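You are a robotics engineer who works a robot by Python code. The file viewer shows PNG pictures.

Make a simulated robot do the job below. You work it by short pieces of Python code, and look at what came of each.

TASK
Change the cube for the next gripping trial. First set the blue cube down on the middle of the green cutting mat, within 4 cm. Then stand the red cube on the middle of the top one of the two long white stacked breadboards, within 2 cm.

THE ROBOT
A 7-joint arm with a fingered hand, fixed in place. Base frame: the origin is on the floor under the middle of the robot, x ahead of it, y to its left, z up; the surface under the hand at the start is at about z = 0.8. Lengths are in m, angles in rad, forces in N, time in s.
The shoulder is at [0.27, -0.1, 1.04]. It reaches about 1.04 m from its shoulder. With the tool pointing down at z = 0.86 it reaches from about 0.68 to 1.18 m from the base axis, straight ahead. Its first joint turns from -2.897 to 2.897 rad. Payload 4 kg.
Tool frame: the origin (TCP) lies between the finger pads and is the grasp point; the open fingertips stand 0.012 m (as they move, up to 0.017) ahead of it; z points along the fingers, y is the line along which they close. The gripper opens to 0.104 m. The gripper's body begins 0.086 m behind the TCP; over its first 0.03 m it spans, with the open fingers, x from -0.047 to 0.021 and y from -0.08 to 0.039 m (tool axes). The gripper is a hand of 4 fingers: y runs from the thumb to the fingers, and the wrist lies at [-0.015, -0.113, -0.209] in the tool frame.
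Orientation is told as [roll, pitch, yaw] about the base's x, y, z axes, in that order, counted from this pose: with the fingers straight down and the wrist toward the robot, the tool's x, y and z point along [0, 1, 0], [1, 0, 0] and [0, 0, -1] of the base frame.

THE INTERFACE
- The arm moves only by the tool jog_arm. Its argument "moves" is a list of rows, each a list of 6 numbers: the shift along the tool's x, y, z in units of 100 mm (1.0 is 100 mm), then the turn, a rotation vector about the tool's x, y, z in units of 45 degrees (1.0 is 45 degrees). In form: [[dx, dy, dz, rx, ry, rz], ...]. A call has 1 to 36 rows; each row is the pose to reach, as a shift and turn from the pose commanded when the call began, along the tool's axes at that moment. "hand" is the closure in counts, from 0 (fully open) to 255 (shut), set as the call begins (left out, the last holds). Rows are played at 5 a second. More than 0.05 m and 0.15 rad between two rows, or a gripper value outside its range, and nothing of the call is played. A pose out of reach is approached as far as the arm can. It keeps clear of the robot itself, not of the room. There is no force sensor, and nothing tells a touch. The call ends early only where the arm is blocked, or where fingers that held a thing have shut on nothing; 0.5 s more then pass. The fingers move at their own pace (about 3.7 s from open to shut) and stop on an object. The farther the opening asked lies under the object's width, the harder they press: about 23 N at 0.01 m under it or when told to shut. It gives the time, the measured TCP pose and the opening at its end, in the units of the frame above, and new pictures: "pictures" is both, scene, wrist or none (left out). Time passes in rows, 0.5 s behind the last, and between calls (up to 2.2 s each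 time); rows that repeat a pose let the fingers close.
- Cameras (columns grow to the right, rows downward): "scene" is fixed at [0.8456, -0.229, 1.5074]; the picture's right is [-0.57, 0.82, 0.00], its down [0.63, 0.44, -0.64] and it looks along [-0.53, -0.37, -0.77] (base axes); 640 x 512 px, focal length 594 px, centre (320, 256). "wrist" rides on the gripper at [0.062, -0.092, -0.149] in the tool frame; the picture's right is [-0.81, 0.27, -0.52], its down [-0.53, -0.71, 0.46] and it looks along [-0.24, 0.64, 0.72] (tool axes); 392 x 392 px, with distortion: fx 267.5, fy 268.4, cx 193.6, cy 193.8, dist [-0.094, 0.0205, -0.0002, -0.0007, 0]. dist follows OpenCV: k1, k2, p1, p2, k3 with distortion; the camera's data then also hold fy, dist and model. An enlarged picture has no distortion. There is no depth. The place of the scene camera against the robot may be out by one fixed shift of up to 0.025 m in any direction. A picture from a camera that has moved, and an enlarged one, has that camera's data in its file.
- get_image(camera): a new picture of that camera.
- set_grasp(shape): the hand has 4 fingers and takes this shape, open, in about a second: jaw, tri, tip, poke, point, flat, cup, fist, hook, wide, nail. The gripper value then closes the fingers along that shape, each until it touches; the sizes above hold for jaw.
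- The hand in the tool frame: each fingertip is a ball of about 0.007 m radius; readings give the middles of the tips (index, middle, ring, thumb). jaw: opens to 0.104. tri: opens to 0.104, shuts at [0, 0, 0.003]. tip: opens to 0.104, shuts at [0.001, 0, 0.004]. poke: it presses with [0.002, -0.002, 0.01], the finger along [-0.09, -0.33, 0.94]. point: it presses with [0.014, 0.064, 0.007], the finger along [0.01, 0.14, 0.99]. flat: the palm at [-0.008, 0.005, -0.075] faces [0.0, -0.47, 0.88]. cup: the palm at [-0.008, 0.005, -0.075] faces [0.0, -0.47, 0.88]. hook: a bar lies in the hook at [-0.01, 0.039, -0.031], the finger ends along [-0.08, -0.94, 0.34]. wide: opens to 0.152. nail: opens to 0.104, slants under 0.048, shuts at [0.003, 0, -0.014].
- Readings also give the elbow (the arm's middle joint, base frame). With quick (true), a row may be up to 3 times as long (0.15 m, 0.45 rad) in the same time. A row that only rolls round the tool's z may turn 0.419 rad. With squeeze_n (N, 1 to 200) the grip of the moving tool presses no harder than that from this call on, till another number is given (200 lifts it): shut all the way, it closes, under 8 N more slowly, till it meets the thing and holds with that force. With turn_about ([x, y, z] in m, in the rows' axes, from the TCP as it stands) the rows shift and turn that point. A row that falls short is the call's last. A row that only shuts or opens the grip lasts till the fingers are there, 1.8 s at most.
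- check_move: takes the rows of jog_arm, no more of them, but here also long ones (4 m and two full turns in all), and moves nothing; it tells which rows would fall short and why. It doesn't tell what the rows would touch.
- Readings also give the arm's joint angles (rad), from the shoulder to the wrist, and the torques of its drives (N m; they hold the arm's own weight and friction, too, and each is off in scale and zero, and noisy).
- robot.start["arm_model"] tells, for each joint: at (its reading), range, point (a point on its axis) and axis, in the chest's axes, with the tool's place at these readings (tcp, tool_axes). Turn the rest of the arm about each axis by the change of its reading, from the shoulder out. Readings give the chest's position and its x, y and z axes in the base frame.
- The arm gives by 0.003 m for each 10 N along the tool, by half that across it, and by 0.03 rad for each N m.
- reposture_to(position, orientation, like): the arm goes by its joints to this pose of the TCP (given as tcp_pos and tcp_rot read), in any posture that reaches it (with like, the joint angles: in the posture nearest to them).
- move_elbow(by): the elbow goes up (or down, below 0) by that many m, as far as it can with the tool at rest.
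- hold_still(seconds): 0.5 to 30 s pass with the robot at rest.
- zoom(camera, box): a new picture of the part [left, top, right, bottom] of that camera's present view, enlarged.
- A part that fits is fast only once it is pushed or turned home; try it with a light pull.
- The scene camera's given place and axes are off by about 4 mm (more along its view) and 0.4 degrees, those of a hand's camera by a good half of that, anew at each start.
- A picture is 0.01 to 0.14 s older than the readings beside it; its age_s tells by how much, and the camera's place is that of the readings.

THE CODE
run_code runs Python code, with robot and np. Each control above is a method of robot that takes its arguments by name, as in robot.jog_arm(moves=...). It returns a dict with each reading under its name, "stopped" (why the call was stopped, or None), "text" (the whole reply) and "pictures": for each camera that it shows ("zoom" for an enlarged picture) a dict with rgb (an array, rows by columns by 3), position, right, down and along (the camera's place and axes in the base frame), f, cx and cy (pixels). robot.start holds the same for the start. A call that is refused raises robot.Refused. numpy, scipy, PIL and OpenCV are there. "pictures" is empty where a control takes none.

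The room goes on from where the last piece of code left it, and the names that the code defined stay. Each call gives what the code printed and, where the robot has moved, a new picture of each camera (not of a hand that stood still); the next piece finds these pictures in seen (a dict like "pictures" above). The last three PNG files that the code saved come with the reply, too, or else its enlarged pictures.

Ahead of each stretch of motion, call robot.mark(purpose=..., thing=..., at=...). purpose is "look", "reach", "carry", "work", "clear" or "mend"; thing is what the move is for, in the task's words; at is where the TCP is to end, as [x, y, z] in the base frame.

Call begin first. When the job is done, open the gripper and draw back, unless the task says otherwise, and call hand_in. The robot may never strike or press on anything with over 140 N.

Request:
begin()

```text
The code runs in /workdir/runs/start0.
t: 0.0
tcp_pos: [0.2016, -0.5631, 1.0648]
tcp_rot: [0.001, 0.002, 0.0]
width: 0.1038
shape: jaw
fingertips: [[0.0059, 0.0585, 0.0033], [-0.0109, 0.0588, 0.0037], [-0.0282, 0.059, 0.0], [0.0003, -0.0585, 0.003]]
joint angles: [1.957, 0.304, 0.023, 1.801, 0.609, 1.344, -2.169]
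joint torques: [0.51, -16.66, 1.97, -9.38, 0.7, 0.33, -0.01]
elbow: [0.2085, -0.2535, 1.4308]
chest position: [0.2708, -0.0016, 1.0402]
chest axes: [[1.0, -0.0004, -0.0011], [0.0004, 1.0, 0.0018], [0.0011, -0.0018, 1.0]]
at 0 s; pictures: scene, wrist
```

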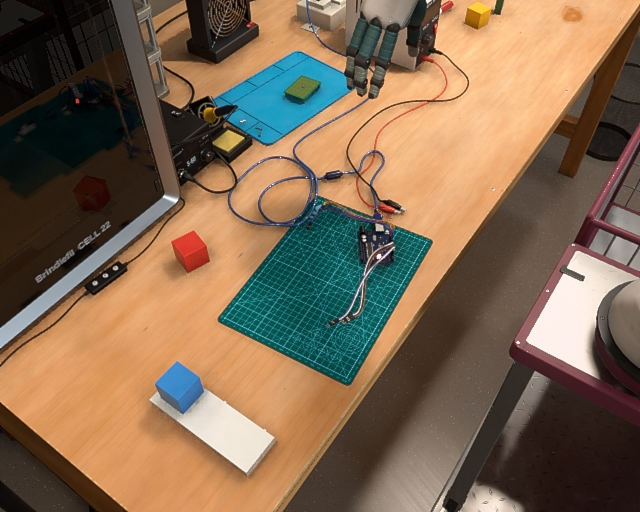

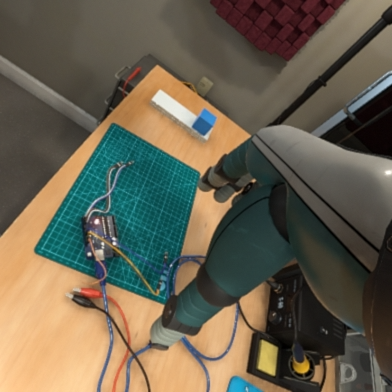

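```python
import json
print(robot.start.keys())
print(robot.start['text'])
print(robot.start['arm_model'])
for k,v in robot.start['pictures'].items():
    print(k,{a:b for a,b in v.items() if a!='rgb'})
z1=robot.zoom(camera='scene',box=[130,340,300,490])
z2=robot.zoom(camera='scene',box=[200,180,450,400])
z3=robot.zoom(camera='scene',box=[140,205,250,295])
for z in (z1,z2,z3):
    p=z['pictures']['zoom']; print(p['rgb'].shape,{a:b for a,b in p.items() if a!='rgb'})
```

```text
dict_keys(['stopped', 'text', 't', 'tcp_pos', 'tcp_rot', 'width', 'shape', 'fingertips', 'joint angles', 'joint torques', 'elbow', 'chest position', 'chest axes', 'pictures', 'arm_model'])
t: 0.0
tcp_pos: [0.2016, -0.5631, 1.0648]
tcp_rot: [0.001, 0.002, 0.0]
width: 0.1038
shape: jaw
fingertips: [[0.0059, 0.0585, 0.0033], [-0.0109, 0.0588, 0.0037], [-0.0282, 0.059, 0.0], [0.0003, -0.0585, 0.003]]
joint angles: [1.957, 0.304, 0.023, 1.801, 0.609, 1.344, -2.169]
joint torques: [0.51, -16.66, 1.97, -9.38, 0.7, 0.33, -0.01]
elbow: [0.2085, -0.2535, 1.4308]
chest position: [0.2708, -0.0016, 1.0402]
chest axes: [[1.0, -0.0004, -0.0011], [0.0004, 1.0, 0.0018], [0.0011, -0.0018, 1.0]]
{'at': [1.95651, 0.30351, 0.02251, 1.80188, 0.60895, 1.34373, -2.16944], 'range': [[-2.86234, 2.86234], [-1.46608, 2.05949], [-2.56563, 2.56563], [0.03491, 2.56563], [-2.86234, 2.86234], [-2.00713, 2.00713], [-3.00197, 3.00197]], 'point': [[-0.001, -0.0983, -0.1428], [-0.0011, -0.0981, 0.0012], [-0.0156, -0.1331, 0.1226], [-0.0628, -0.2505, 0.394], [-0.1067, -0.3664, 0.3674], [-0.1841, -0.5726, 0.2374], [-0.1419, -0.5727, 0.1815]], 'axis': [[0.0011, -0.0018, -1.0], [0.9265, -0.3762, 0.0017], [-0.1135, -0.2751, 0.9547], [0.9344, -0.3562, 0.0084], [-0.3027, -0.8062, -0.5083], [0.659, -0.5624, 0.4995], [0.6027, -0.0025, -0.7979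]], 'slides': [False, False, False, False, False, False, False], 'tcp': [-0.0704, -0.5582, 0.0283], 'tool_axes': [[0.0004, 1.0, -0.0028], [1.0, -0.0004, 0.0012], [0.0012, -0.0028, -1.0]]}
scene {'position': array([ 0.8456, -0.229 ,  1.5074]), 'right': array([-0.5722,  0.8201,  0.    ]), 'down': array([ 0.6293,  0.4391, -0.6413]), 'along': array([-0.5259, -0.367 , -0.7673]), 'f': 594.4, 'cx': 320.0, 'cy': 256.0, 'age_s': 0.082}
wrist {'position': array([ 0.11  , -0.4989,  1.213 ]), 'right': array([ 0.2753, -0.8115,  0.5154]), 'down': array([-0.7143, -0.5316, -0.4553]), 'along': array([ 0.6435, -0.2428, -0.726 ]), 'f': 267.5, 'cx': 193.6, 'cy': 193.8, 'fy': 268.4, 'dist': array([-0.094 ,  0.0205, -0.0002, -0.0007,  0.    ]), 'model': 'radial', 'age_s': 0.073}
(512, 640, 3) {'position': array([ 0.8456, -0.229 ,  1.5074]), 'right': array([-0.5722,  0.8201,  0.    ]), 'down': array([ 0.6293,  0.4391, -0.6413]), 'along': array([-0.5259, -0.367 , -0.7673]), 'f': 2028.9, 'cx': 678.4, 'cy': -286.7, 'age_s': 0.082}
(512, 640, 3) {'position': array([ 0.8456, -0.229 ,  1.5074]), 'right': array([-0.5722,  0.8201,  0.    ]), 'down': array([ 0.6293,  0.4391, -0.6413]), 'along': array([-0.5259, -0.367 , -0.7673]), 'f': 1383.3, 'cx': 308.4, 'cy': 176.9, 'age_s': 0.082}
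(512, 640, 3) {'position': array([ 0.8456, -0.229 ,  1.5074]), 'right': array([-0.5722,  0.8201,  0.    ]), 'down': array([ 0.6293,  0.4391, -0.6413]), 'along': array([-0.5259, -0.367 , -0.7673]), 'f': 3381.5, 'cx': 1031.1, 'cy': 290.1, 'age_s': 0.082}
at 0 s; pictures: 002_zoom.png, 003_zoom.png, 004_zoom.png
```

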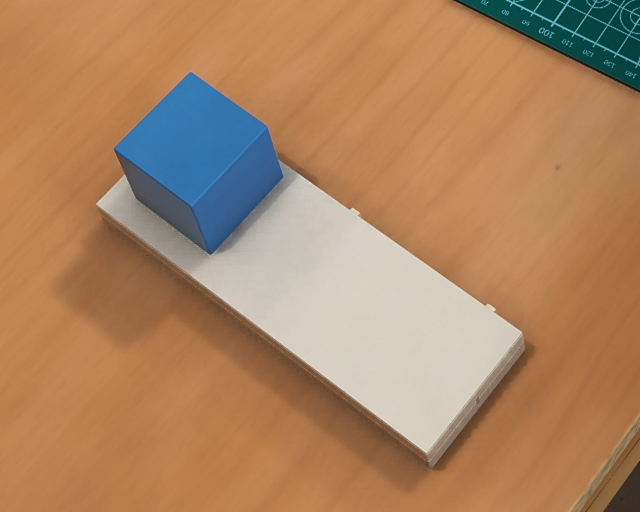

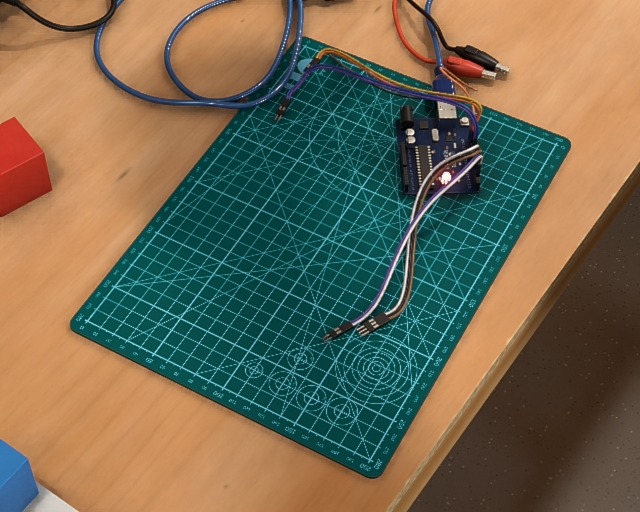

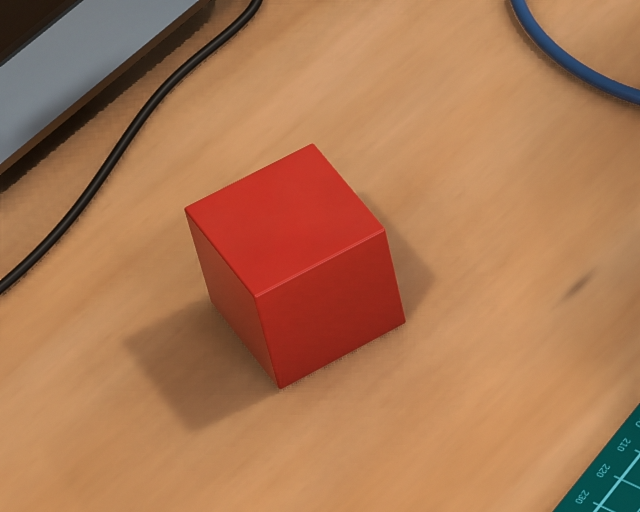

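```python
from PIL import Image
w1=robot.zoom(camera='wrist',box=[140,70,230,160])
w2=robot.zoom(camera='wrist',box=[20,110,220,310])
z4=robot.zoom(camera='scene',box=[310,0,440,110])
for z in (w1,w2,z4):
    p=z['pictures']['zoom']; print(p['rgb'].shape,{a:b for a,b in p.items() if a!='rgb'})
```

```text
(392, 392, 3) {'position': array([ 0.11  , -0.4989,  1.213 ]), 'right': array([ 0.2753, -0.8115,  0.5154]), 'down': array([-0.7143, -0.5316, -0.4553]), 'along': array([ 0.6435, -0.2428, -0.726 ]), 'f': 1133.0, 'cx': 233.2, 'cy': 534.7, 'age_s': 0.073}
(392, 392, 3) {'position': array([ 0.11  , -0.4989,  1.213 ]), 'right': array([ 0.2753, -0.8115,  0.5154]), 'down': array([-0.7143, -0.5316, -0.4553]), 'along': array([ 0.6435, -0.2428, -0.726 ]), 'f': 498.8, 'cx': 341.7, 'cy': 163.4, 'age_s': 0.073}
(512, 640, 3) {'position': array([ 0.8456, -0.229 ,  1.5074]), 'right': array([-0.5722,  0.8201,  0.    ]), 'down': array([ 0.6293,  0.4391, -0.6413]), 'along': array([-0.5259, -0.367 , -0.7673]), 'f': 2766.7, 'cx': 64.0, 'cy': 1191.6, 'age_s': 0.082}
at 0 s; pictures: 005_zoom.png, 006_zoom.png, 007_zoom.png
```

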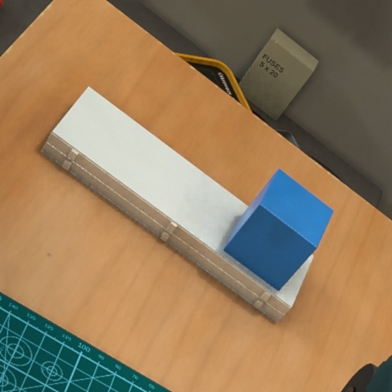

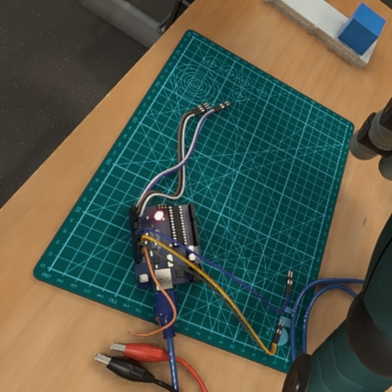

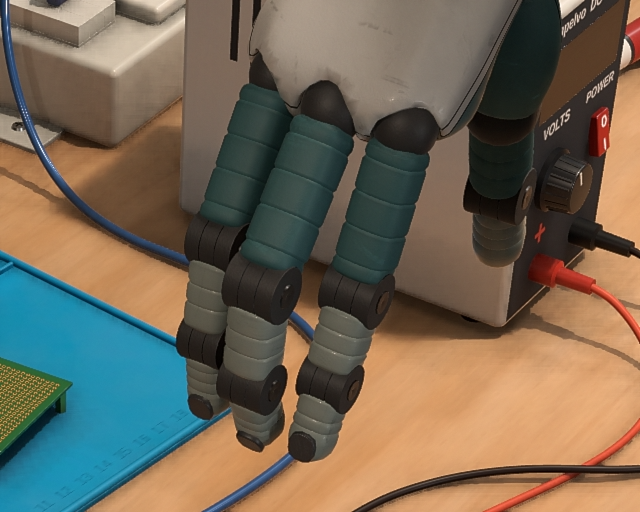

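```python
import cv2
from scipy.spatial.transform import Rotation as Rot
from scipy.optimize import least_squares
def P(z): return z['pictures']['zoom']
def ray(c,u,v):
    if 'dist' in c and c['dist'] is not None:
        K=np.array([[c['f'],0,c['cx']],[0,c.get('fy',c['f']),c['cy']],[0,0,1]])
        x,y=cv2.undistortPoints(np.array([[[u,v]]],float),K,np.array(c['dist']))[0,0]
    else: x,y=(u-c['cx'])/c['f'],(v-c['cy'])/c['f']
    d=np.array(c['right'])*x+np.array(c['down'])*y+np.array(c['along'])
    return d/np.linalg.norm(d)
def onz(c,u,v,z,sh=0):
    d=ray(c,u,v);o=np.array(c['position'])+sh
    return o+d*(z-o[2])/d[2]
def proj(c,p,sh=0):
    q=np.array(p)-(np.array(c['position'])+sh)
    x,y,z=q@c['right'],q@c['down'],q@c['along']
    x/=z;y/=z
    if 'dist' in c and c['dist'] is not None:
        k1,k2,p1,p2,k3=c['dist'];r2=x*x+y*y;k=1+k1*r2+k2*r2*r2
        x,y=x*k+2*p1*x*y+p2*(r2+2*x*x),y*k+p1*(r2+2*y*y)+2*p2*x*y
    return np.array([c['cx']+c['f']*x,c['cy']+c.get('fy',c['f'])*y])
def tri(obs):
    A=np.zeros((3,3));b=np.zeros(3)
    for o,d in obs:
        M=np.eye(3)-np.outer(d,d);A+=M;b+=M@o
    p=np.linalg.solve(A,b)
    return p,[np.round((np.eye(3)-np.outer(d,d))@(p-o),4) for o,d in obs]
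np.set_printoptions(precision=4,suppress=True)
pairs={'bb1':(z1,(428,455),w1,(89,87)),'bb2':(z1,(523,333),w1,(52,132)),'bb3':(z1,(96,205),w1,(313,256)),
'c1':(z1,(191,205),w1,(280,168)),'c2':(z1,(114,149),w1,(333,210)),'c3':(z1,(191,72),w1,(317,248)),'c4':(z1,(267,127),w1,(260,204)),'c4b':(z1,(283,177),w1,(223,250)),
'm1':(z2,(378,480),w2,(188,28)),'m2':(z2,(573,141),w2,(31,277)),'m3':(z2,(68,328),w2,(355,123))}
for k,(a,pa,b,pb) in pairs.items():
    print(k,tri([(P(a)['position'],ray(P(a),*pa)),(P(b)['position'],ray(P(b),*pb))]))
R0=np.array([[0,1,0],[1,0,0],[0,0,-1.]]).T
def Rtool(rpy): return Rot.from_euler('xyz',rpy).as_matrix()@R0
s=robot.start
for f in s['fingertips']:
    p=np.array(s['tcp_pos'])+Rtool(s['tcp_rot'])@np.array(f); print(p,proj(P(z4),p),proj(s['pictures']['wrist'],p))
```

```text
bb1 (array([ 0.6903, -0.4479,  0.8124]), [array([ 0.0013, -0.005 ,  0.0013]), array([-0.0013,  0.005 , -0.0013])])
bb2 (array([ 0.6371, -0.4474,  0.8117]), [array([ 0.0012, -0.0045,  0.001 ]), array([-0.0012,  0.0045, -0.001 ])])
bb3 (array([ 0.688 , -0.6101,  0.8114]), [array([ 0.0008, -0.0055,  0.0028]), array([-0.0008,  0.0055, -0.0028])])
c1 (array([ 0.6784, -0.5605,  0.8524]), [array([ 0.0009, -0.0054,  0.0025]), array([-0.0009,  0.0054, -0.0025])])
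c2 (array([ 0.6778, -0.599 ,  0.8516]), [array([ 0.0008, -0.0055,  0.0028]), array([-0.0008,  0.0055, -0.0028])])
c3 (array([ 0.6389, -0.5988,  0.851 ]), [array([ 0.0008, -0.0057,  0.0029]), array([-0.0008,  0.0057, -0.0029])])
c4 (array([ 0.6401, -0.5597,  0.8513]), [array([ 0.0009, -0.0053,  0.0023]), array([-0.0009,  0.0053, -0.0023])])
c4b (array([ 0.6401, -0.5597,  0.8121]), [array([ 0.001 , -0.0052,  0.0021]), array([-0.001 ,  0.0052, -0.0021])])
m1 (array([ 0.5202, -0.4124,  0.7966]), [array([ 0.0011, -0.0036,  0.0004]), array([-0.0011,  0.0036, -0.0004])])
m2 (array([ 0.223 , -0.4439,  0.7889]), [array([ 0.001 , -0.0028, -0.0001]), array([-0.001 ,  0.0028,  0.0001])])
m3 (array([ 0.542 , -0.628 ,  0.7975]), [array([ 0.0009, -0.0061,  0.003 ]), array([-0.0009,  0.0061, -0.003 ])])
[ 0.2601 -0.5572  1.0614] [300.5074 378.226 ] [206.3006 185.0602]
[ 0.2604 -0.574   1.061 ] [248.9086 360.2057] [222.0339 195.8385]
[ 0.2606 -0.5913  1.0647] [197.3647 328.9962] [240.5478 204.5065]
[ 0.1431 -0.5628  1.0619] [489.4955 186.2573] [163.5027 334.8482]
at 0 s; pictures: none, as the robot has not moved
```

```python
def adj(c,sh,rv):
    R=Rot.from_rotvec(rv).as_matrix()
    d=dict(c);d['position']=np.array(c['position'])+sh
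    for k in('right','down','along'): d[k]=R@np.array(c[k])
    return d
tips=[np.array(s['tcp_pos'])+Rtool(s['tcp_rot'])@np.array(f) for f in s['fingertips']]
tipobs=[(311,439),(258,428),(207,400),(497,243)]
keys=list(pairs)
X0=np.array([tri([(P(a)['position'],ray(P(a),*pa)),(P(b)['position'],ray(P(b),*pb))])[0] for a,pa,b,pb in pairs.values()])
def res(x):
    sh,rv,wsh,wrv=x[:3],x[3:6],x[6:9],x[9:12];X=x[12:].reshape(-1,3);r=[]
    for i,k in enumerate(keys):
        a,pa,b,pb=pairs[k]; sg=3 if k[0]=='m' else 1.2
        r+=list((proj(adj(P(a),sh,rv),X[i])-pa)/sg)+list((proj(adj(P(b),wsh,wrv),X[i])-pb)/sg)
    for t,o in zip(tips,tipobs): r+=list((proj(adj(P(z4),sh,rv),t)-o)/5)
    r+=list(sh/0.014)+list(rv/0.005)+list(wsh/0.002)+list(wrv/0.003)
    return np.array(r)
sol=least_squares(res,np.r_[np.zeros(12),X0.ravel()])
print(sol.cost,sol.x[:12]); print(np.sqrt(np.diag(np.linalg.inv(sol.jac.T@sol.jac)))[:18])
for k,p in zip(keys,sol.x[12:].reshape(-1,3)): print(k,p)
SH,RV=sol.x[:3],sol.x[3:6]
z5=robot.zoom(camera='scene',box=[270,235,400,340])
z6=robot.zoom(camera='scene',box=[0,0,320,380])
```

```text
3.240465073693467 [-0.0101 -0.0108  0.0098 -0.0012  0.0011 -0.0011 -0.0001 -0.0002  0.0006
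 -0.0003 -0.0005 -0.    ]
[0.0067 0.0046 0.0052 0.0045 0.0042 0.0036 0.0019 0.0017 0.0018 0.0028
 0.0029 0.0027 0.0046 0.0022 0.0037 0.0041 0.0021 0.0036]
bb1 [ 0.6784 -0.4539  0.8233]
bb2 [ 0.6255 -0.4535  0.8233]
bb3 [ 0.6769 -0.6137  0.8234]
c1 [ 0.6671 -0.5649  0.8635]
c2 [ 0.6668 -0.6028  0.8629]
c3 [ 0.6281 -0.6024  0.8625]
c4 [ 0.629  -0.564   0.8627]
c4b [ 0.629  -0.564   0.8242]
m1 [ 0.5094 -0.4192  0.8098]
m2 [ 0.2188 -0.4494  0.8089]
m3 [ 0.5322 -0.6303  0.8109]
at 0 s; pictures: 008_zoom.png, 009_zoom.png
```

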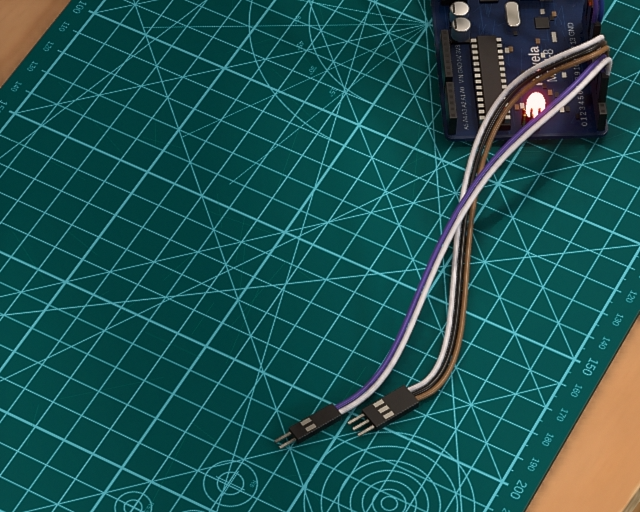

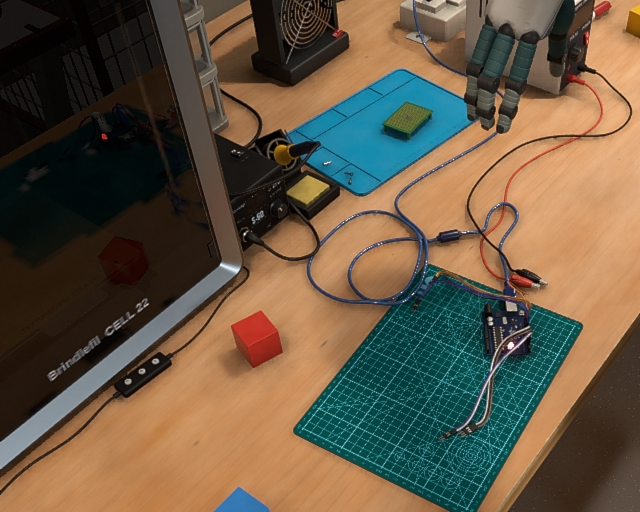

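```python
def res2(x):
    r=list(res(x));X=dict(zip(keys,x[12:].reshape(-1,3)))
    r+=[(X[k][2]-0.802)/0.006 for k in('m1','m2','m3')]
    r+=[(np.linalg.norm(X['bb1']-X['bb3'])-0.165)/0.003,(np.linalg.norm(X['m1']-X['m2'])-0.30)/0.005]
    return np.array(r)
sol=least_squares(res2,sol.x);print(sol.cost,sol.x[:12])
for k,p in zip(keys,sol.x[12:].reshape(-1,3)): print(k,p)
SH,RV=sol.x[:3],sol.x[3:6]
def A(z): return adj(P(z),SH,RV)
def cubepts(cx,cy,zb,yaw,a):
    R=Rot.from_euler('z',yaw).as_matrix()
    return {(i,j,k):np.array([cx,cy,zb])+R@np.array([i*a/2,j*a/2,k*a]) for i in(-1,1) for j in(-1,1) for k in(0,1)}
redobs={(1,1,1):(256,296),(1,-1,1):(184,209),(-1,-1,1):(314,143),(-1,1,1):(386,229),(-1,1,0):(406,322),(1,1,0):(280,389),(1,-1,0):(211,302)}
def rr(x):
    C=cubepts(x[0],x[1],0.797,x[2],x[3])
    return np.concatenate([proj(A(z3),C[k])-o for k,o in redobs.items()])
r=least_squares(rr,[0.48,-0.75,0,0.04]);print('red',r.x,np.degrees(r.x[2]),r.fun)
mc=[onz(A(z2),*p,0.799) for p in[(68,328),(378,480),(573,141),(303,36)]];print(np.array(mc),np.mean(mc,0))
print('mat centre in z5',proj(A(z5),np.mean(mc,0)))
for p in[(280,443),(340,410),(365,425),(445,138),(605,135)]: print('wire/ard',onz(A(z5),*p,0.802))
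for p in[(0,478),(243,277),(120,385),(170,358)]: print('screen',onz(A(z6),*p,0.797))
for p in[(243,262),(215,130),(178,0)]:
    print([onz(A(z6),*p,z) for z in (0.82,0.9,1.0,1.1,1.2)])
```

```text
5.396919611556095 [-0.0023 -0.0063  0.0155 -0.0016  0.0009 -0.0011 -0.0017 -0.0002  0.001
 -0.0004  0.0002 -0.0001]
bb1 [ 0.6839 -0.4531  0.8183]
bb2 [ 0.6302 -0.4527  0.8183]
bb3 [ 0.6824 -0.6153  0.8184]
c1 [ 0.6724 -0.5657  0.8591]
c2 [ 0.6721 -0.6042  0.8585]
c3 [ 0.6328 -0.6037  0.8582]
c4 [ 0.6338 -0.5648  0.8584]
c4b [ 0.6338 -0.5648  0.8193]
m1 [ 0.5128 -0.4178  0.8045]
m2 [ 0.2178 -0.4486  0.804 ]
m3 [ 0.5354 -0.6324  0.8051]
red [ 0.4654 -0.7444 -0.3137  0.0394] -17.97333592148922 [-0.4834  1.1044  0.5228 -1.0288 -1.2936 -0.159  -0.6463  0.0289  0.2324
  0.1639  0.9843  0.555   0.7167 -0.7043]
[[ 0.5326 -0.6357  0.799 ]
 [ 0.5098 -0.4193  0.799 ]
 [ 0.2132 -0.4497  0.799 ]
 [ 0.235  -0.6645  0.799 ]] [ 0.3726 -0.5423  0.799 ]
mat centre in z5 [302.4391 212.4495]
wire/ard [ 0.4497 -0.4982  0.802 ]
wire/ard [ 0.4299 -0.4901  0.802 ]
wire/ard [ 0.4301 -0.481   0.802 ]
wire/ard [ 0.3234 -0.5205  0.802 ]
wire/ard [ 0.293  -0.4789  0.802 ]
screen [ 0.7478 -0.8483  0.797 ]
screen [ 0.3882 -0.845   0.797 ]
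screen [ 0.5946 -0.8399  0.797 ]
screen [ 0.5345 -0.8226  0.797 ]
[array([ 0.3832, -0.8441,  0.82  ]), array([ 0.4356, -0.7748,  0.9   ]), array([ 0.501 , -0.6882,  1.    ]), array([ 0.5665, -0.6016,  1.1   ]), array([ 0.6319, -0.515 ,  1.2   ])]
[array([ 0.202, -1.072,  0.82 ]), array([ 0.275 , -0.9768,  0.9   ]), array([ 0.3662, -0.8578,  1.    ]), array([ 0.4574, -0.7388,  1.1   ]), array([ 0.5487, -0.6197,  1.2   ])]
[array([-0.0436, -1.4069,  0.82  ]), array([ 0.0574, -1.2736,  0.9   ]), array([ 0.1835, -1.1069,  1.    ]), array([ 0.3097, -0.9402,  1.1   ]), array([ 0.4359, -0.7736,  1.2   ])]
at 0 s; pictures: none, as the robot has not moved
```

```python
from scipy.interpolate import CubicSpline
cur={'p':np.array(s['tcp_pos']),'R':Rtool(s['tcp_rot'])}
def rows_for(poses):
    out=[]
    for p,R in poses:
        d=cur['R'].T@(np.array(p)-cur['p']);rv=Rot.from_matrix(cur['R'].T@R).as_rotvec()
        out.append([float(v) for v in np.r_[d/0.1,rv/(np.pi/4)]])
    return out
def Ry(deg): return Rtool([0,0,np.radians(deg)])
test=[((0.653,-0.585,0.93),Ry(0)),((0.653,-0.585,0.84),Ry(0)),((0.653,-0.585,0.9),Ry(0)),((0.375,-0.545,0.9),Ry(5)),((0.375,-0.545,0.82),Ry(5)),((0.467,-0.743,0.9),Ry(-18)),((0.467,-0.743,0.82),Ry(-18)),((0.657,-0.534,0.9),Ry(0)),((0.657,-0.534,0.84),Ry(0))]
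print(robot.check_move(moves=rows_for(test))['text'])
```

```text
every row is in reach
fingertips at the last pose, as now bent (base frame): [[0.715, -0.526, 0.839], [0.716, -0.543, 0.838], [0.716, -0.56, 0.842], [0.598, -0.532, 0.84]]
at 0 s; pictures: scene, wrist
```

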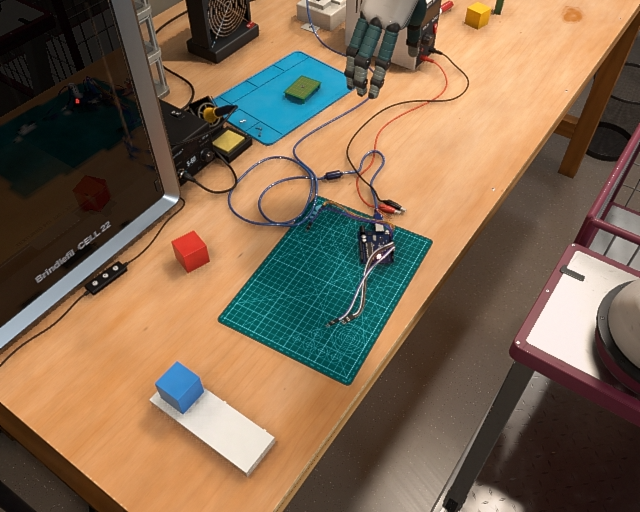

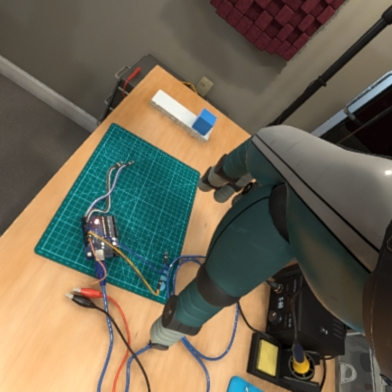

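```python
from scipy.special import comb
from scipy.spatial.transform import Slerp
def path(ctrl,R1,vmax=0.042,nmin=3,turn=(0.0,1.0)):
    C=np.array([cur['p']]+[np.array(c,float) for c in ctrl]);n=len(C)-1
    t=np.linspace(0,1,600)
    B=sum(comb(n,i)*((1-t)**(n-i)*t**i)[:,None]*C[i] for i in range(n+1))
    L=np.r_[0,np.cumsum(np.linalg.norm(np.diff(B,axis=0),axis=1))]
    N=max(nmin,int(np.ceil(L[-1]*1.5/vmax)))
    u=np.arange(1,N+1)/N;sv=3*u**2-2*u**3
    sl=Slerp([0,1],Rot.from_matrix([cur['R'],R1]))
    out=[]
    for a in sv:
        p=np.array([np.interp(a*L[-1],L,B[:,k]) for k in range(3)])
        b=np.clip((a-turn[0])/(turn[1]-turn[0]),0,1)
        out.append((p,sl([b]).as_matrix()[0]))
    return out
def go(poses,**kw):
    r=robot.jog_arm(moves=rows_for(poses),**kw)
    if r['stopped'] is None: cur['p'],cur['R']=np.array(poses[-1][0]),poses[-1][1]
    else:
        cur['p'],cur['R']=np.array(r['tcp_pos']),Rtool(r['tcp_rot']);print('STOPPED',r['stopped'])
    print(r['text']);print('commanded',cur['p'])
    return r
robot.mark(purpose='reach',thing='blue cube',at=[0.653,-0.583,0.841])
print(robot.set_grasp(shape='tri')['text'])
r1=go(path([(0.50,-0.578,1.04),(0.653,-0.583,1.0),(0.653,-0.583,0.905)],Ry(0)),hand=0,pictures='both')
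w3=robot.zoom(camera='wrist',box=[60,170,240,350])
z7=robot.zoom(camera='scene',box=[100,290,300,490])
```

```text
t: 0.9
tcp_pos: [0.2028, -0.5617, 1.065]
tcp_rot: [0.001, 0.002, 0.0]
width: 0.1021
shape: tri
fingertips: [[0.0098, 0.0585, 0.0031], [-0.0098, 0.0587, 0.0032], [-0.0251, -0.0075, -0.0506], [0.0003, -0.0585, 0.003]]
joint angles: [1.957, 0.304, 0.023, 1.803, 0.607, 1.342, -2.169]
joint torques: [-0.85, -16.53, 1.34, -9.67, 0.66, 0.4, -0.07]
elbow: [0.2085, -0.2535, 1.4308]
chest position: [0.2708, -0.0015, 1.0402]
chest axes: [[1.0, 0.0, -0.0011], [0.0, 1.0, 0.0018], [0.0011, -0.0018, 1.0]]
t: 5.8
tcp_pos: [0.6533, -0.582, 0.9074]
tcp_rot: [0.001, 0.002, 0.0]
width: 0.1021
shape: tri
fingertips: [[0.0098, 0.0585, 0.0031], [-0.0098, 0.0587, 0.0032], [-0.0251, -0.0075, -0.0544], [-0.0001, -0.0595, 0.0013]]
joint angles: [1.302, 0.628, 0.309, 1.775, 0.761, 0.567, -1.691]
joint torques: [-0.76, -21.13, 2.98, -8.54, 0.49, 0.13, 0.06]
elbow: [0.3587, -0.3659, 1.361]
joints allow a turn about the tool's z of: [1.047, -2.618]
chest position: [0.2713, -0.0018, 1.0401]
chest axes: [[1.0, 0.0, -0.0015], [0.0, 1.0, 0.0021], [0.0015, -0.0021, 1.0]]
commanded [ 0.653 -0.583  0.905]
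at 6 s; pictures: scene, wrist, 014_zoom.png, 015_zoom.png
```

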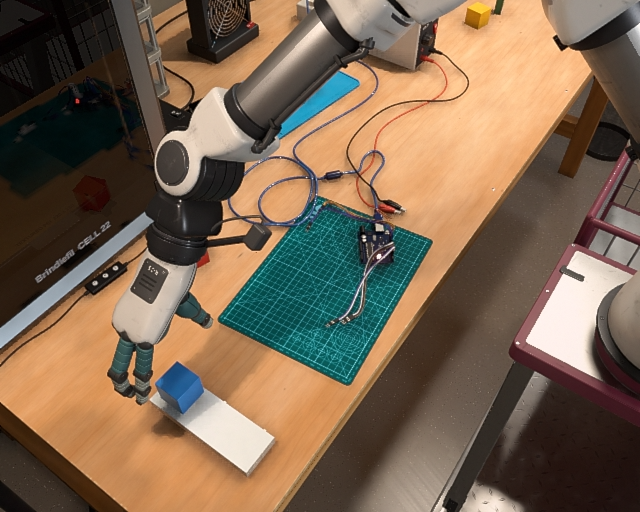

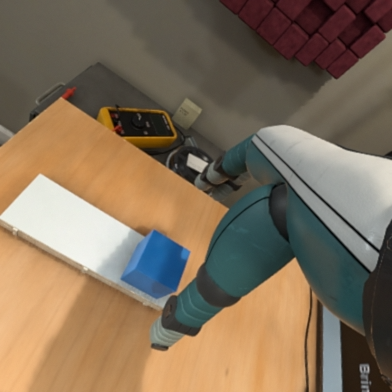

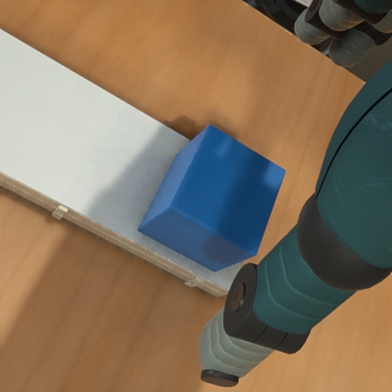

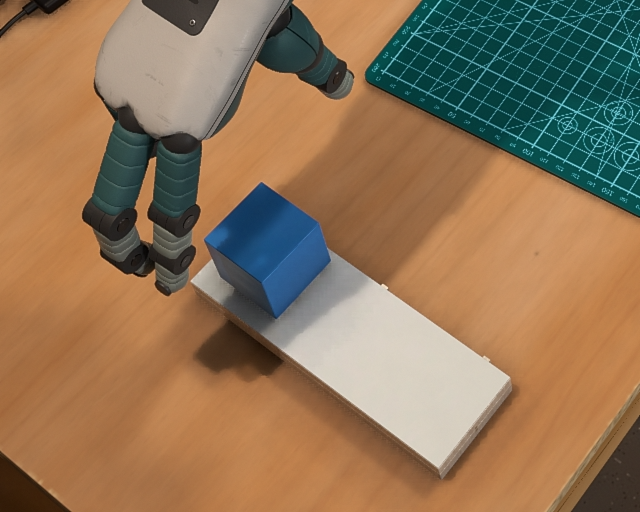

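```python
w4=robot.zoom(camera='wrist',box=[0,150,120,270])
obs=[]
for k,(a,pa,b,pb) in pairs.items():
    sg=3 if k[0]=='m' else 1.2
    obs+=[(k,'s',P(a),pa,sg),(k,'w',P(b),pb,sg)]
for k,p in {'c1':(211,124),'c2':(286,169),'c3':(256,255),'c4':(169,207),'c4b':(137,231)}.items(): obs.append((k,'w2',P(w3),p,1.2))
obs+=[('bb1','w2',r1['pictures']['wrist'],(40.5,174),1.2)]
tips2=[np.array(r1['tcp_pos'])+Rtool(r1['tcp_rot'])@np.array(f) for f in r1['fingertips']]
def res3(x):
    sh,rv,wsh,wrv,e=x[:3],x[3:6],x[6:9],x[9:12],x[12:15];X=dict(zip(keys,x[15:].reshape(-1,3)));r=[]
    for k,t,c,p,sg in obs:
        cc=adj(c,sh,rv) if t=='s' else adj(c,wsh+(e if t=='w' else 0),wrv)
        r+=list((proj(cc,X[k])-p)/sg)
    for t,o in zip(tips,tipobs): r+=list((proj(adj(P(z4),sh,rv),t)-o)/6)
    r+=list(sh/0.014)+list(rv/0.005)+list(wsh/0.002)+list(wrv/0.003)+list(e/0.001)
    return np.array(r)
sol3=least_squares(res3,np.r_[sol.x[:12],np.zeros(3),sol.x[12:]])
print(sol3.cost,sol3.x[:15]); print(np.sqrt(np.diag(np.linalg.inv(sol3.jac.T@sol3.jac)))[:21])
X=dict(zip(keys,sol3.x[15:].reshape(-1,3)))
for k in keys: print(k,X[k])
SH,RV=sol3.x[:3],sol3.x[3:6]
print('blue top',np.mean([X[k] for k in('c1','c2','c3','c4')],0),'bb mid',(X['bb2']+X['bb3'])/2)
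print([proj(A(z7),t) for t in tips2])
```

```text
8.109814175260363 [ 0.0054 -0.0013  0.02   -0.0009  0.0027  0.0009 -0.0023 -0.0006  0.0025
  0.0006  0.      0.0031 -0.0001  0.0008  0.0002]
[0.004  0.0034 0.0032 0.0044 0.0042 0.0032 0.0017 0.0016 0.0016 0.0028
 0.0022 0.0019 0.001  0.0008 0.0009 0.002  0.0017 0.0027 0.0019 0.0016
 0.0026]
bb1 [ 0.6892 -0.4502  0.8157]
bb2 [ 0.6349 -0.4498  0.8159]
bb3 [ 0.688  -0.6138  0.816 ]
c1 [ 0.6779 -0.5638  0.8571]
c2 [ 0.6777 -0.6026  0.8566]
c3 [ 0.6381 -0.6023  0.8563]
c4 [ 0.6388 -0.5629  0.8563]
c4b [ 0.6387 -0.5631  0.8168]
m1 [ 0.5159 -0.4148  0.8024]
m2 [ 0.2184 -0.4466  0.8024]
m3 [ 0.5397 -0.6311  0.8036]
blue top [ 0.6581 -0.5829  0.8566] bb mid [ 0.6615 -0.5318  0.816 ]
[array([175.1598, 280.9125]), array([143.9078, 258.3308]), array([197.9656,  69.2324]), array([336.632 ,  85.3052])]
at 6 s; pictures: 017_zoom.png
```

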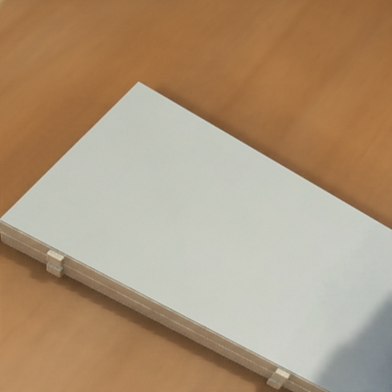

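```python
robot.mark(purpose='reach',thing='blue cube',at=[0.6585,-0.5835,0.838])
r2=go(path([(0.6585,-0.5835,0.885),(0.6585,-0.5835,0.838)],Ry(0),vmax=0.025),hand=70,pictures='both')
r3=go([(cur['p'],cur['R'])],hand=255,squeeze_n=12,pictures='both')
w5=robot.zoom(camera='wrist',box=[100,140,280,320])
z8=robot.zoom(camera='scene',box=[100,290,300,490])
```

```text
t: 7.2
tcp_pos: [0.6593, -0.5828, 0.8399]
tcp_rot: [0.001, 0.002, 0.0]
width: 0.0763
shape: tri
fingertips: [[0.0099, 0.0433, 0.004], [-0.009, 0.045, 0.0039], [-0.0251, -0.0075, -0.0544], [0.0001, -0.0454, 0.0026]]
joint angles: [1.333, 0.757, 0.368, 1.782, 0.801, 0.449, -1.799]
joint torques: [0.39, -24.03, 4.37, -7.81, 0.47, 0.1, 0.07]
elbow: [0.3586, -0.4064, 1.3193]
joints allow a turn about the tool's z of: [6.283, -2.793]
chest position: [0.2713, -0.0019, 1.0401]
chest axes: [[1.0, 0.0, -0.0015], [0.0, 1.0, 0.0023], [0.0015, -0.0023, 1.0]]
commanded [ 0.6585 -0.5835  0.838 ]
t: 10.4
tcp_pos: [0.659, -0.5823, 0.8401]
tcp_rot: [0.001, 0.002, 0.0]
width: 0.0335
shape: tri
fingertips: [[0.0083, 0.0216, 0.0042], [-0.0088, 0.0205, 0.0039], [-0.0246, -0.0058, -0.064], [0.0007, -0.0284, 0.0025]]
joint angles: [1.335, 0.757, 0.37, 1.784, 0.803, 0.445, -1.801]
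joint torques: [-0.38, -24.11, 4.21, -7.87, 0.44, 0.23, 0.11]
elbow: [0.3569, -0.4096, 1.322]
joints allow a turn about the tool's z of: [6.283, -2.793]
chest position: [0.2713, -0.0019, 1.0401]
chest axes: [[1.0, 0.0, -0.0015], [0.0, 1.0, 0.0022], [0.0015, -0.0022, 1.0]]
commanded [ 0.6585 -0.5835  0.838 ]
at 10 s; pictures: scene, wrist, 020_zoom.png, 021_zoom.png
```

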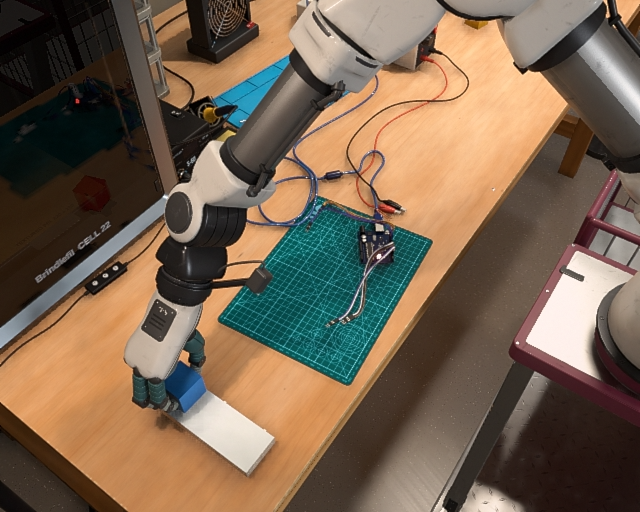

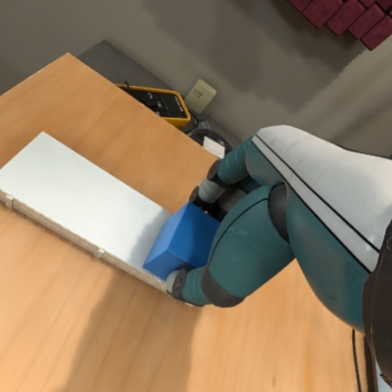

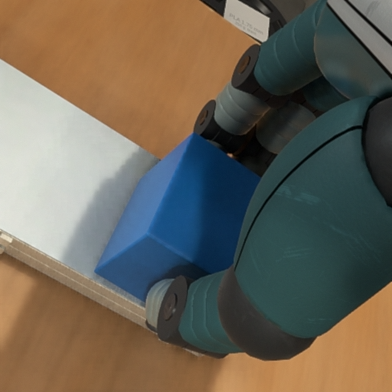

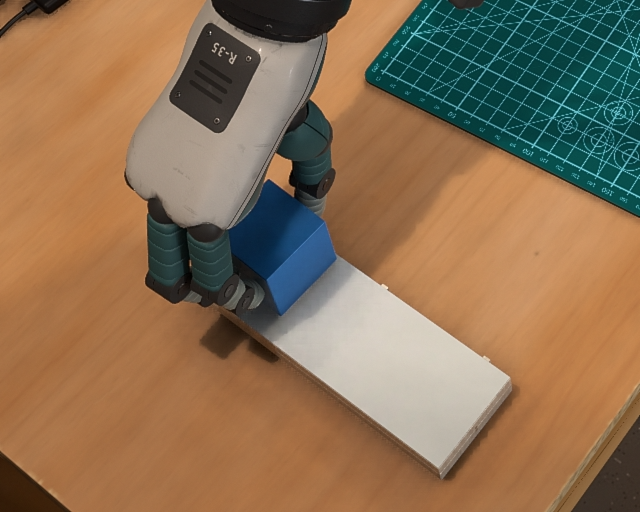

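```python
mc=np.array([onz(A(z2),*p,0.802) for p in[(68,328),(378,480),(573,141),(303,36)]]);M=mc.mean(0);print(mc,M)
for p in[(280,443),(340,410),(445,138)]: print('wire/ard',onz(A(z5),*p,0.804))
print('jack',onz(A(z2),398,125,0.804))
robot.mark(purpose='carry',thing='blue cube',at=[0.383,-0.541,0.824])
r4=go(path([(0.6585,-0.5835,0.92),(0.55,-0.567,0.92),(0.383,-0.541,0.93),(0.383,-0.541,0.85)],Ry(6),vmax=0.04,turn=(0.15,0.85)),pictures='both')
w6=robot.zoom(camera='wrist',box=[100,140,280,320])
w7=robot.zoom(camera='wrist',box=[0,100,260,360])
z9=robot.zoom(camera='scene',box=[270,215,400,320])
```

```text
[[ 0.539  -0.6318  0.802 ]
 [ 0.5157 -0.4149  0.802 ]
 [ 0.2179 -0.4462  0.802 ]
 [ 0.2404 -0.6615  0.802 ]] [ 0.3782 -0.5386  0.802 ]
wire/ard [ 0.455  -0.4945  0.804 ]
wire/ard [ 0.435  -0.4865  0.804 ]
wire/ard [ 0.3281 -0.5172  0.804 ]
jack [ 0.277  -0.5538  0.804 ]
t: 13.5
tcp_pos: [0.383, -0.5385, 0.8516]
tcp_rot: [0.002, 0.001, 0.102]
width: 0.0335
shape: tri
fingertips: [[0.0083, 0.0216, 0.0042], [-0.0088, 0.0205, 0.0039], [-0.025, -0.0033, -0.0668], [0.0001, -0.0279, 0.0037]]
joint angles: [1.85, 0.579, 0.342, 2.115, 0.768, 0.691, -2.313]
joint torques: [0.33, -18.69, 3.89, -6.1, 0.55, 0.46, 0.04]
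elbow: [0.2124, -0.3538, 1.3744]
joints allow a turn about the tool's z of: [0.698, -2.793]
chest position: [0.271, -0.0018, 1.0402]
chest axes: [[1.0, 0.0, -0.0012], [0.0, 1.0, 0.0021], [0.0012, -0.0021, 1.0]]
commanded [ 0.383 -0.541  0.85 ]
at 13 s; pictures: scene, wrist, 024_zoom.png, 025_zoom.png, 026_zoom.png
```

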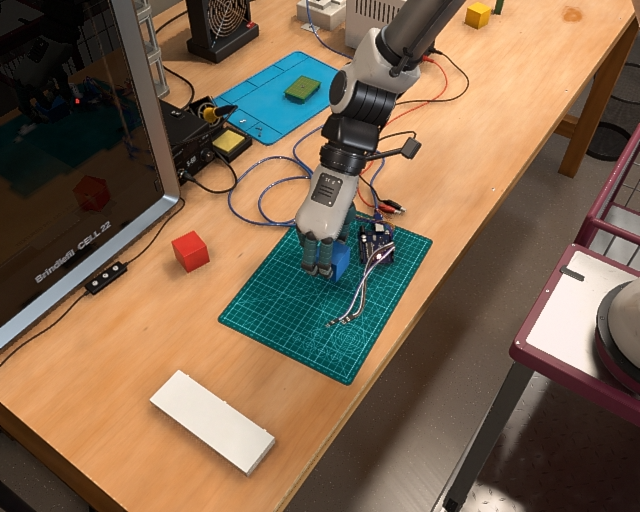

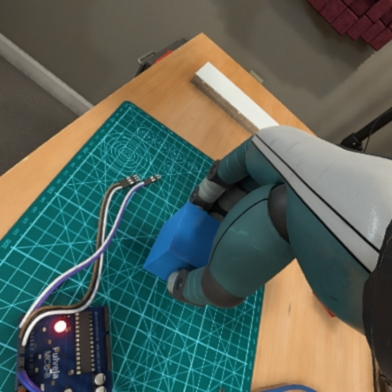

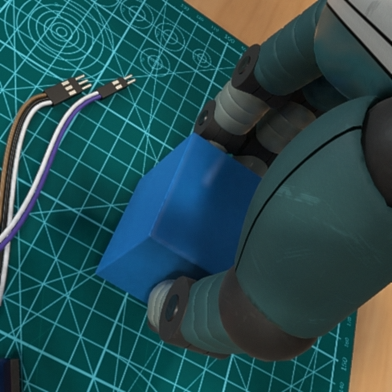

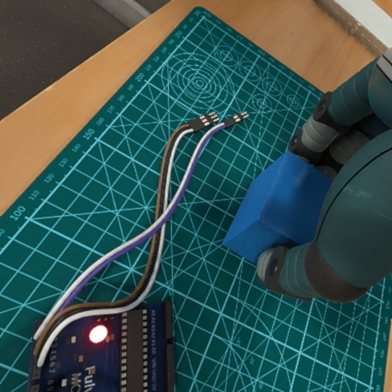

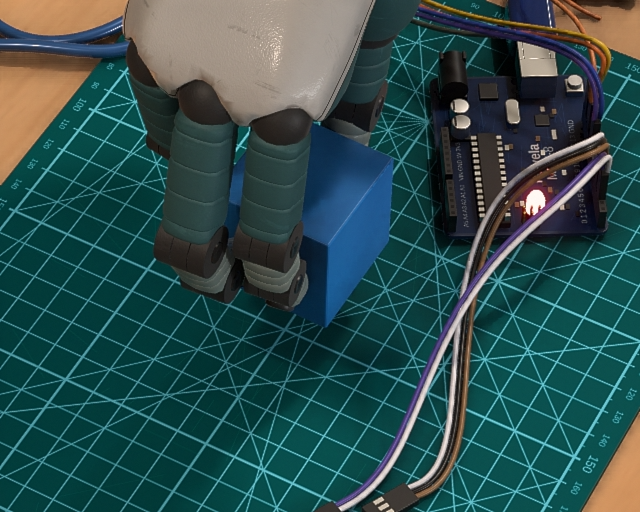

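```python
WS,WR=sol3.x[6:9],sol3.x[9:12]
def W(z): return adj(P(z),WS,WR)
def T(a,pa,b,pb): return tri([(a['position'],ray(a,*pa)),(b['position'],ray(b,*pb))])
print('circle',T(A(z5),(389,503),W(w6),(62,31)))
print('circle2',T(A(z5),(231,483),W(w6),(155,62)))
print('cube bottom',T(A(z9),(388,240),W(w6),(96,273)))
print('cube top',T(A(z9),(393,157),W(w6),(150,235)))
print('cube top2',T(A(z9),(328,245),W(w6),(193,133)))
z10=robot.zoom(camera='scene',box=[135,355,295,483])
```

```text
circle (array([ 0.4533, -0.4576,  0.8026]), [array([ 0.0002, -0.0005,  0.0001]), array([-0.0002,  0.0005, -0.0001])])
circle2 (array([ 0.474 , -0.4995,  0.8026]), [array([ 0.0001, -0.0005,  0.0001]), array([-0.0001,  0.0005, -0.0001])])
cube bottom (array([ 0.3579, -0.5216,  0.829 ]), [array([ 0.0001, -0.0006,  0.0002]), array([-0.0001,  0.0006, -0.0002])])
cube top (array([ 0.3579, -0.5213,  0.8686]), [array([ 0.0001, -0.0005,  0.0002]), array([-0.0001,  0.0005, -0.0002])])
cube top2 (array([ 0.397 , -0.5184,  0.8679]), [array([ 0.    , -0.0003,  0.0001]), array([-0.    ,  0.0003, -0.0001])])
at 13 s; pictures: 028_zoom.png
```

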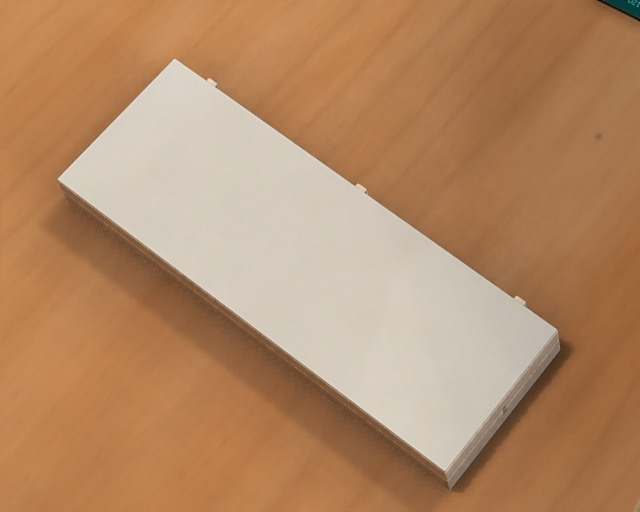

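```python
robot.mark(purpose='carry',thing='blue cube',at=[0.383,-0.541,0.8233])
r5=go(path([(0.383,-0.541,0.8233)],Ry(6),vmax=0.012))
robot.mark(purpose='clear',thing='blue cube',at=[0.383,-0.541,0.8233])
r6=go([(cur['p'],cur['R'])],hand=70,pictures='both')
z11=robot.zoom(camera='scene',box=[270,215,400,320])
def rr(x):
    C=cubepts(x[0],x[1],0.800,x[2],x[3])
    return np.concatenate([proj(A(z3),C[k])-o for k,o in redobs.items()])
r=least_squares(rr,[0.48,-0.75,0,0.04]);print('red',r.x,np.degrees(r.x[2]),r.fun)
bb=np.array([onz(A(z10),*p,0.816) for p in[(58,179),(175,58),(558,329),(446,473)]]);BB=bb.mean(0);print(bb,BB)
for p in[(0,478),(243,277),(170,358)]: print('screen',onz(A(z6),*p,0.80))
```

```text
t: 14.5
tcp_pos: [0.3828, -0.5391, 0.8261]
tcp_rot: [0.004, 0.001, 0.102]
width: 0.0335
shape: tri
fingertips: [[0.0083, 0.0216, 0.0042], [-0.0088, 0.0205, 0.0039], [-0.025, -0.0033, -0.0668], [0.0001, -0.0279, 0.0037]]
joint angles: [1.857, 0.639, 0.351, 2.115, 0.785, 0.642, -2.358]
joint torques: [-0.72, -18.98, 3.32, -5.7, 0.36, 0.22, 0.0]
elbow: [0.2034, -0.3774, 1.3584]
joints allow a turn about the tool's z of: [0.524, -2.793]
chest position: [0.2709, -0.0017, 1.0402]
chest axes: [[1.0, 0.0, -0.0011], [0.0, 1.0, 0.0021], [0.0011, -0.0021, 1.0]]
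commanded [ 0.383  -0.541   0.8233]
t: 15.6
tcp_pos: [0.3834, -0.5398, 0.8242]
tcp_rot: [0.002, 0.001, 0.102]
width: 0.0777
shape: tri
fingertips: [[0.009, 0.0457, 0.0046], [-0.0094, 0.0447, 0.0046], [-0.025, -0.0074, -0.0566], [0.0004, -0.0464, 0.003]]
joint angles: [1.857, 0.641, 0.351, 2.115, 0.785, 0.641, -2.36]
joint torques: [-0.78, -20.07, 3.01, -5.23, 0.44, 0.53, 0.03]
elbow: [0.2008, -0.377, 1.3595]
joints allow a turn about the tool's z of: [0.524, -2.793]
chest position: [0.271, -0.0018, 1.0402]
chest axes: [[1.0, 0.0, -0.0012], [0.0, 1.0, 0.0021], [0.0012, -0.0021, 1.0]]
commanded [ 0.383  -0.541   0.8233]
red [ 0.4719 -0.7409 -0.3109  0.0395] -17.81221781519966 [-0.3104  0.9839  0.5837 -1.0902 -1.2645 -0.0999 -0.5163  0.0271  0.1081
  0.2591  0.8949  0.5466  0.5226 -0.6588]
[[ 0.6876 -0.6141  0.816 ]
 [ 0.6335 -0.6139  0.816 ]
 [ 0.6346 -0.45    0.816 ]
 [ 0.6893 -0.45    0.816 ]] [ 0.6612 -0.532   0.816 ]
screen [ 0.7552 -0.844   0.8   ]
screen [ 0.3947 -0.8419  0.8   ]
screen [ 0.5413 -0.819   0.8   ]
at 16 s; pictures: scene, wrist, 031_zoom.png
```

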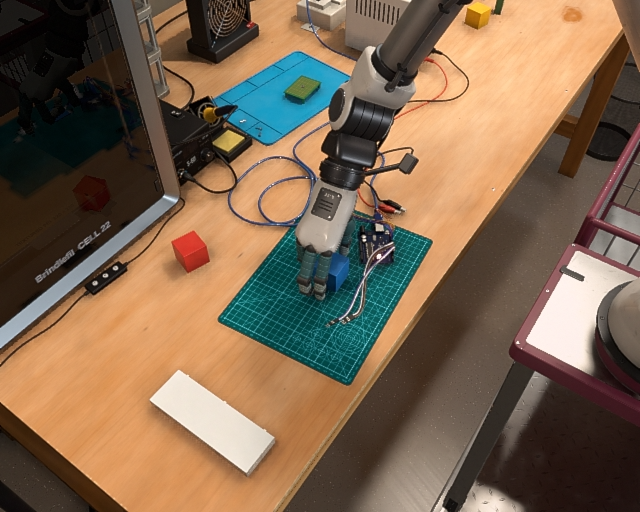

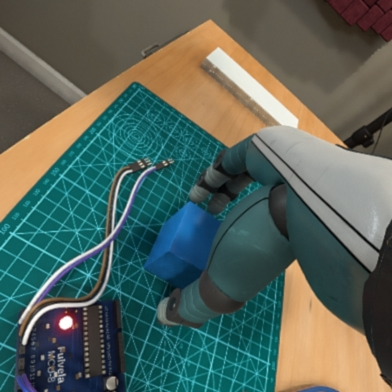

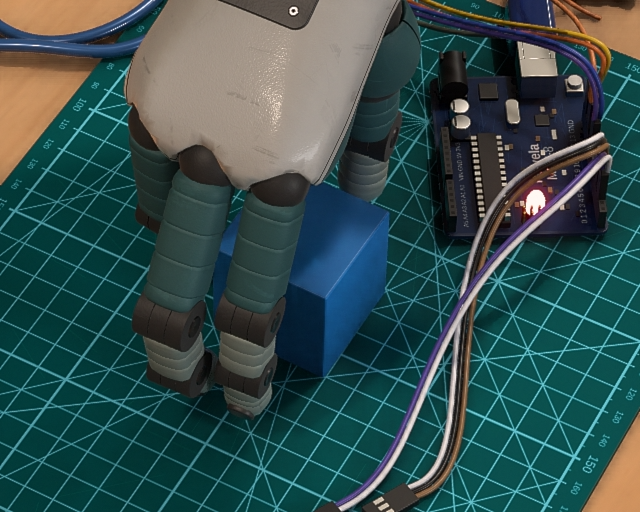

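```python
G=np.array([0.4745,-0.743,0.822])
pp=path([(0.383,-0.541,0.90),(0.383,-0.541,0.94),(G[0],G[1],0.94),(G[0],G[1],0.90),G],Ry(-17.8),vmax=0.036,turn=(0.15,0.75))
def boxd(p,c,yaw):
    q=Rot.from_euler('z',-yaw).apply(p-c);return np.linalg.norm(np.maximum(np.abs(q)-0.02,0))
cl=[(min(boxd(p+R@np.array(f),np.array([0.379,-0.539,0.822]),0.1) for f in r6['fingertips']),min(boxd(p+R@np.array(f),np.array([0.472,-0.741,0.82]),-0.311) for f in r6['fingertips'])) for p,R in pp]
print(np.min(cl,0),len(pp))
print('mirror check',proj(adj(s['pictures']['scene'],SH,RV),(0.472,-0.945,0.82)))
assert np.min(cl)>0.018
robot.mark(purpose='reach',thing='red cube',at=[float(v) for v in G])
r7=go(pp,pictures='both')
w8=robot.zoom(camera='wrist',box=[100,140,280,320])
z12=robot.zoom(camera='scene',box=[120,180,270,300])
```

```text
[0.0226 0.0234] 15
mirror check [101.5713 198.9709]
t: 18.9
tcp_pos: [0.4759, -0.7407, 0.8244]
tcp_rot: [-0.003, 0.0, -0.307]
width: 0.0779
shape: tri
fingertips: [[0.009, 0.0457, 0.0046], [-0.0094, 0.0447, 0.0046], [-0.0249, -0.0066, -0.0551], [0.0004, -0.0464, 0.003]]
joint angles: [1.587, 0.862, 0.244, 1.567, 0.782, 0.578, -1.782]
joint torques: [-0.38, -26.65, 3.49, -8.84, 0.57, 0.02, -0.02]
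elbow: [0.2743, -0.4482, 1.2864]
joints allow a turn about the tool's z of: [6.283, -2.269]
chest position: [0.2723, -0.0033, 1.0395]
chest axes: [[1.0, 0.0, -0.0013], [0.0, 1.0, 0.0026], [0.0013, -0.0026, 1.0]]
commanded [ 0.4745 -0.743   0.822 ]
at 19 s; pictures: scene, wrist, 034_zoom.png, 035_zoom.png
```

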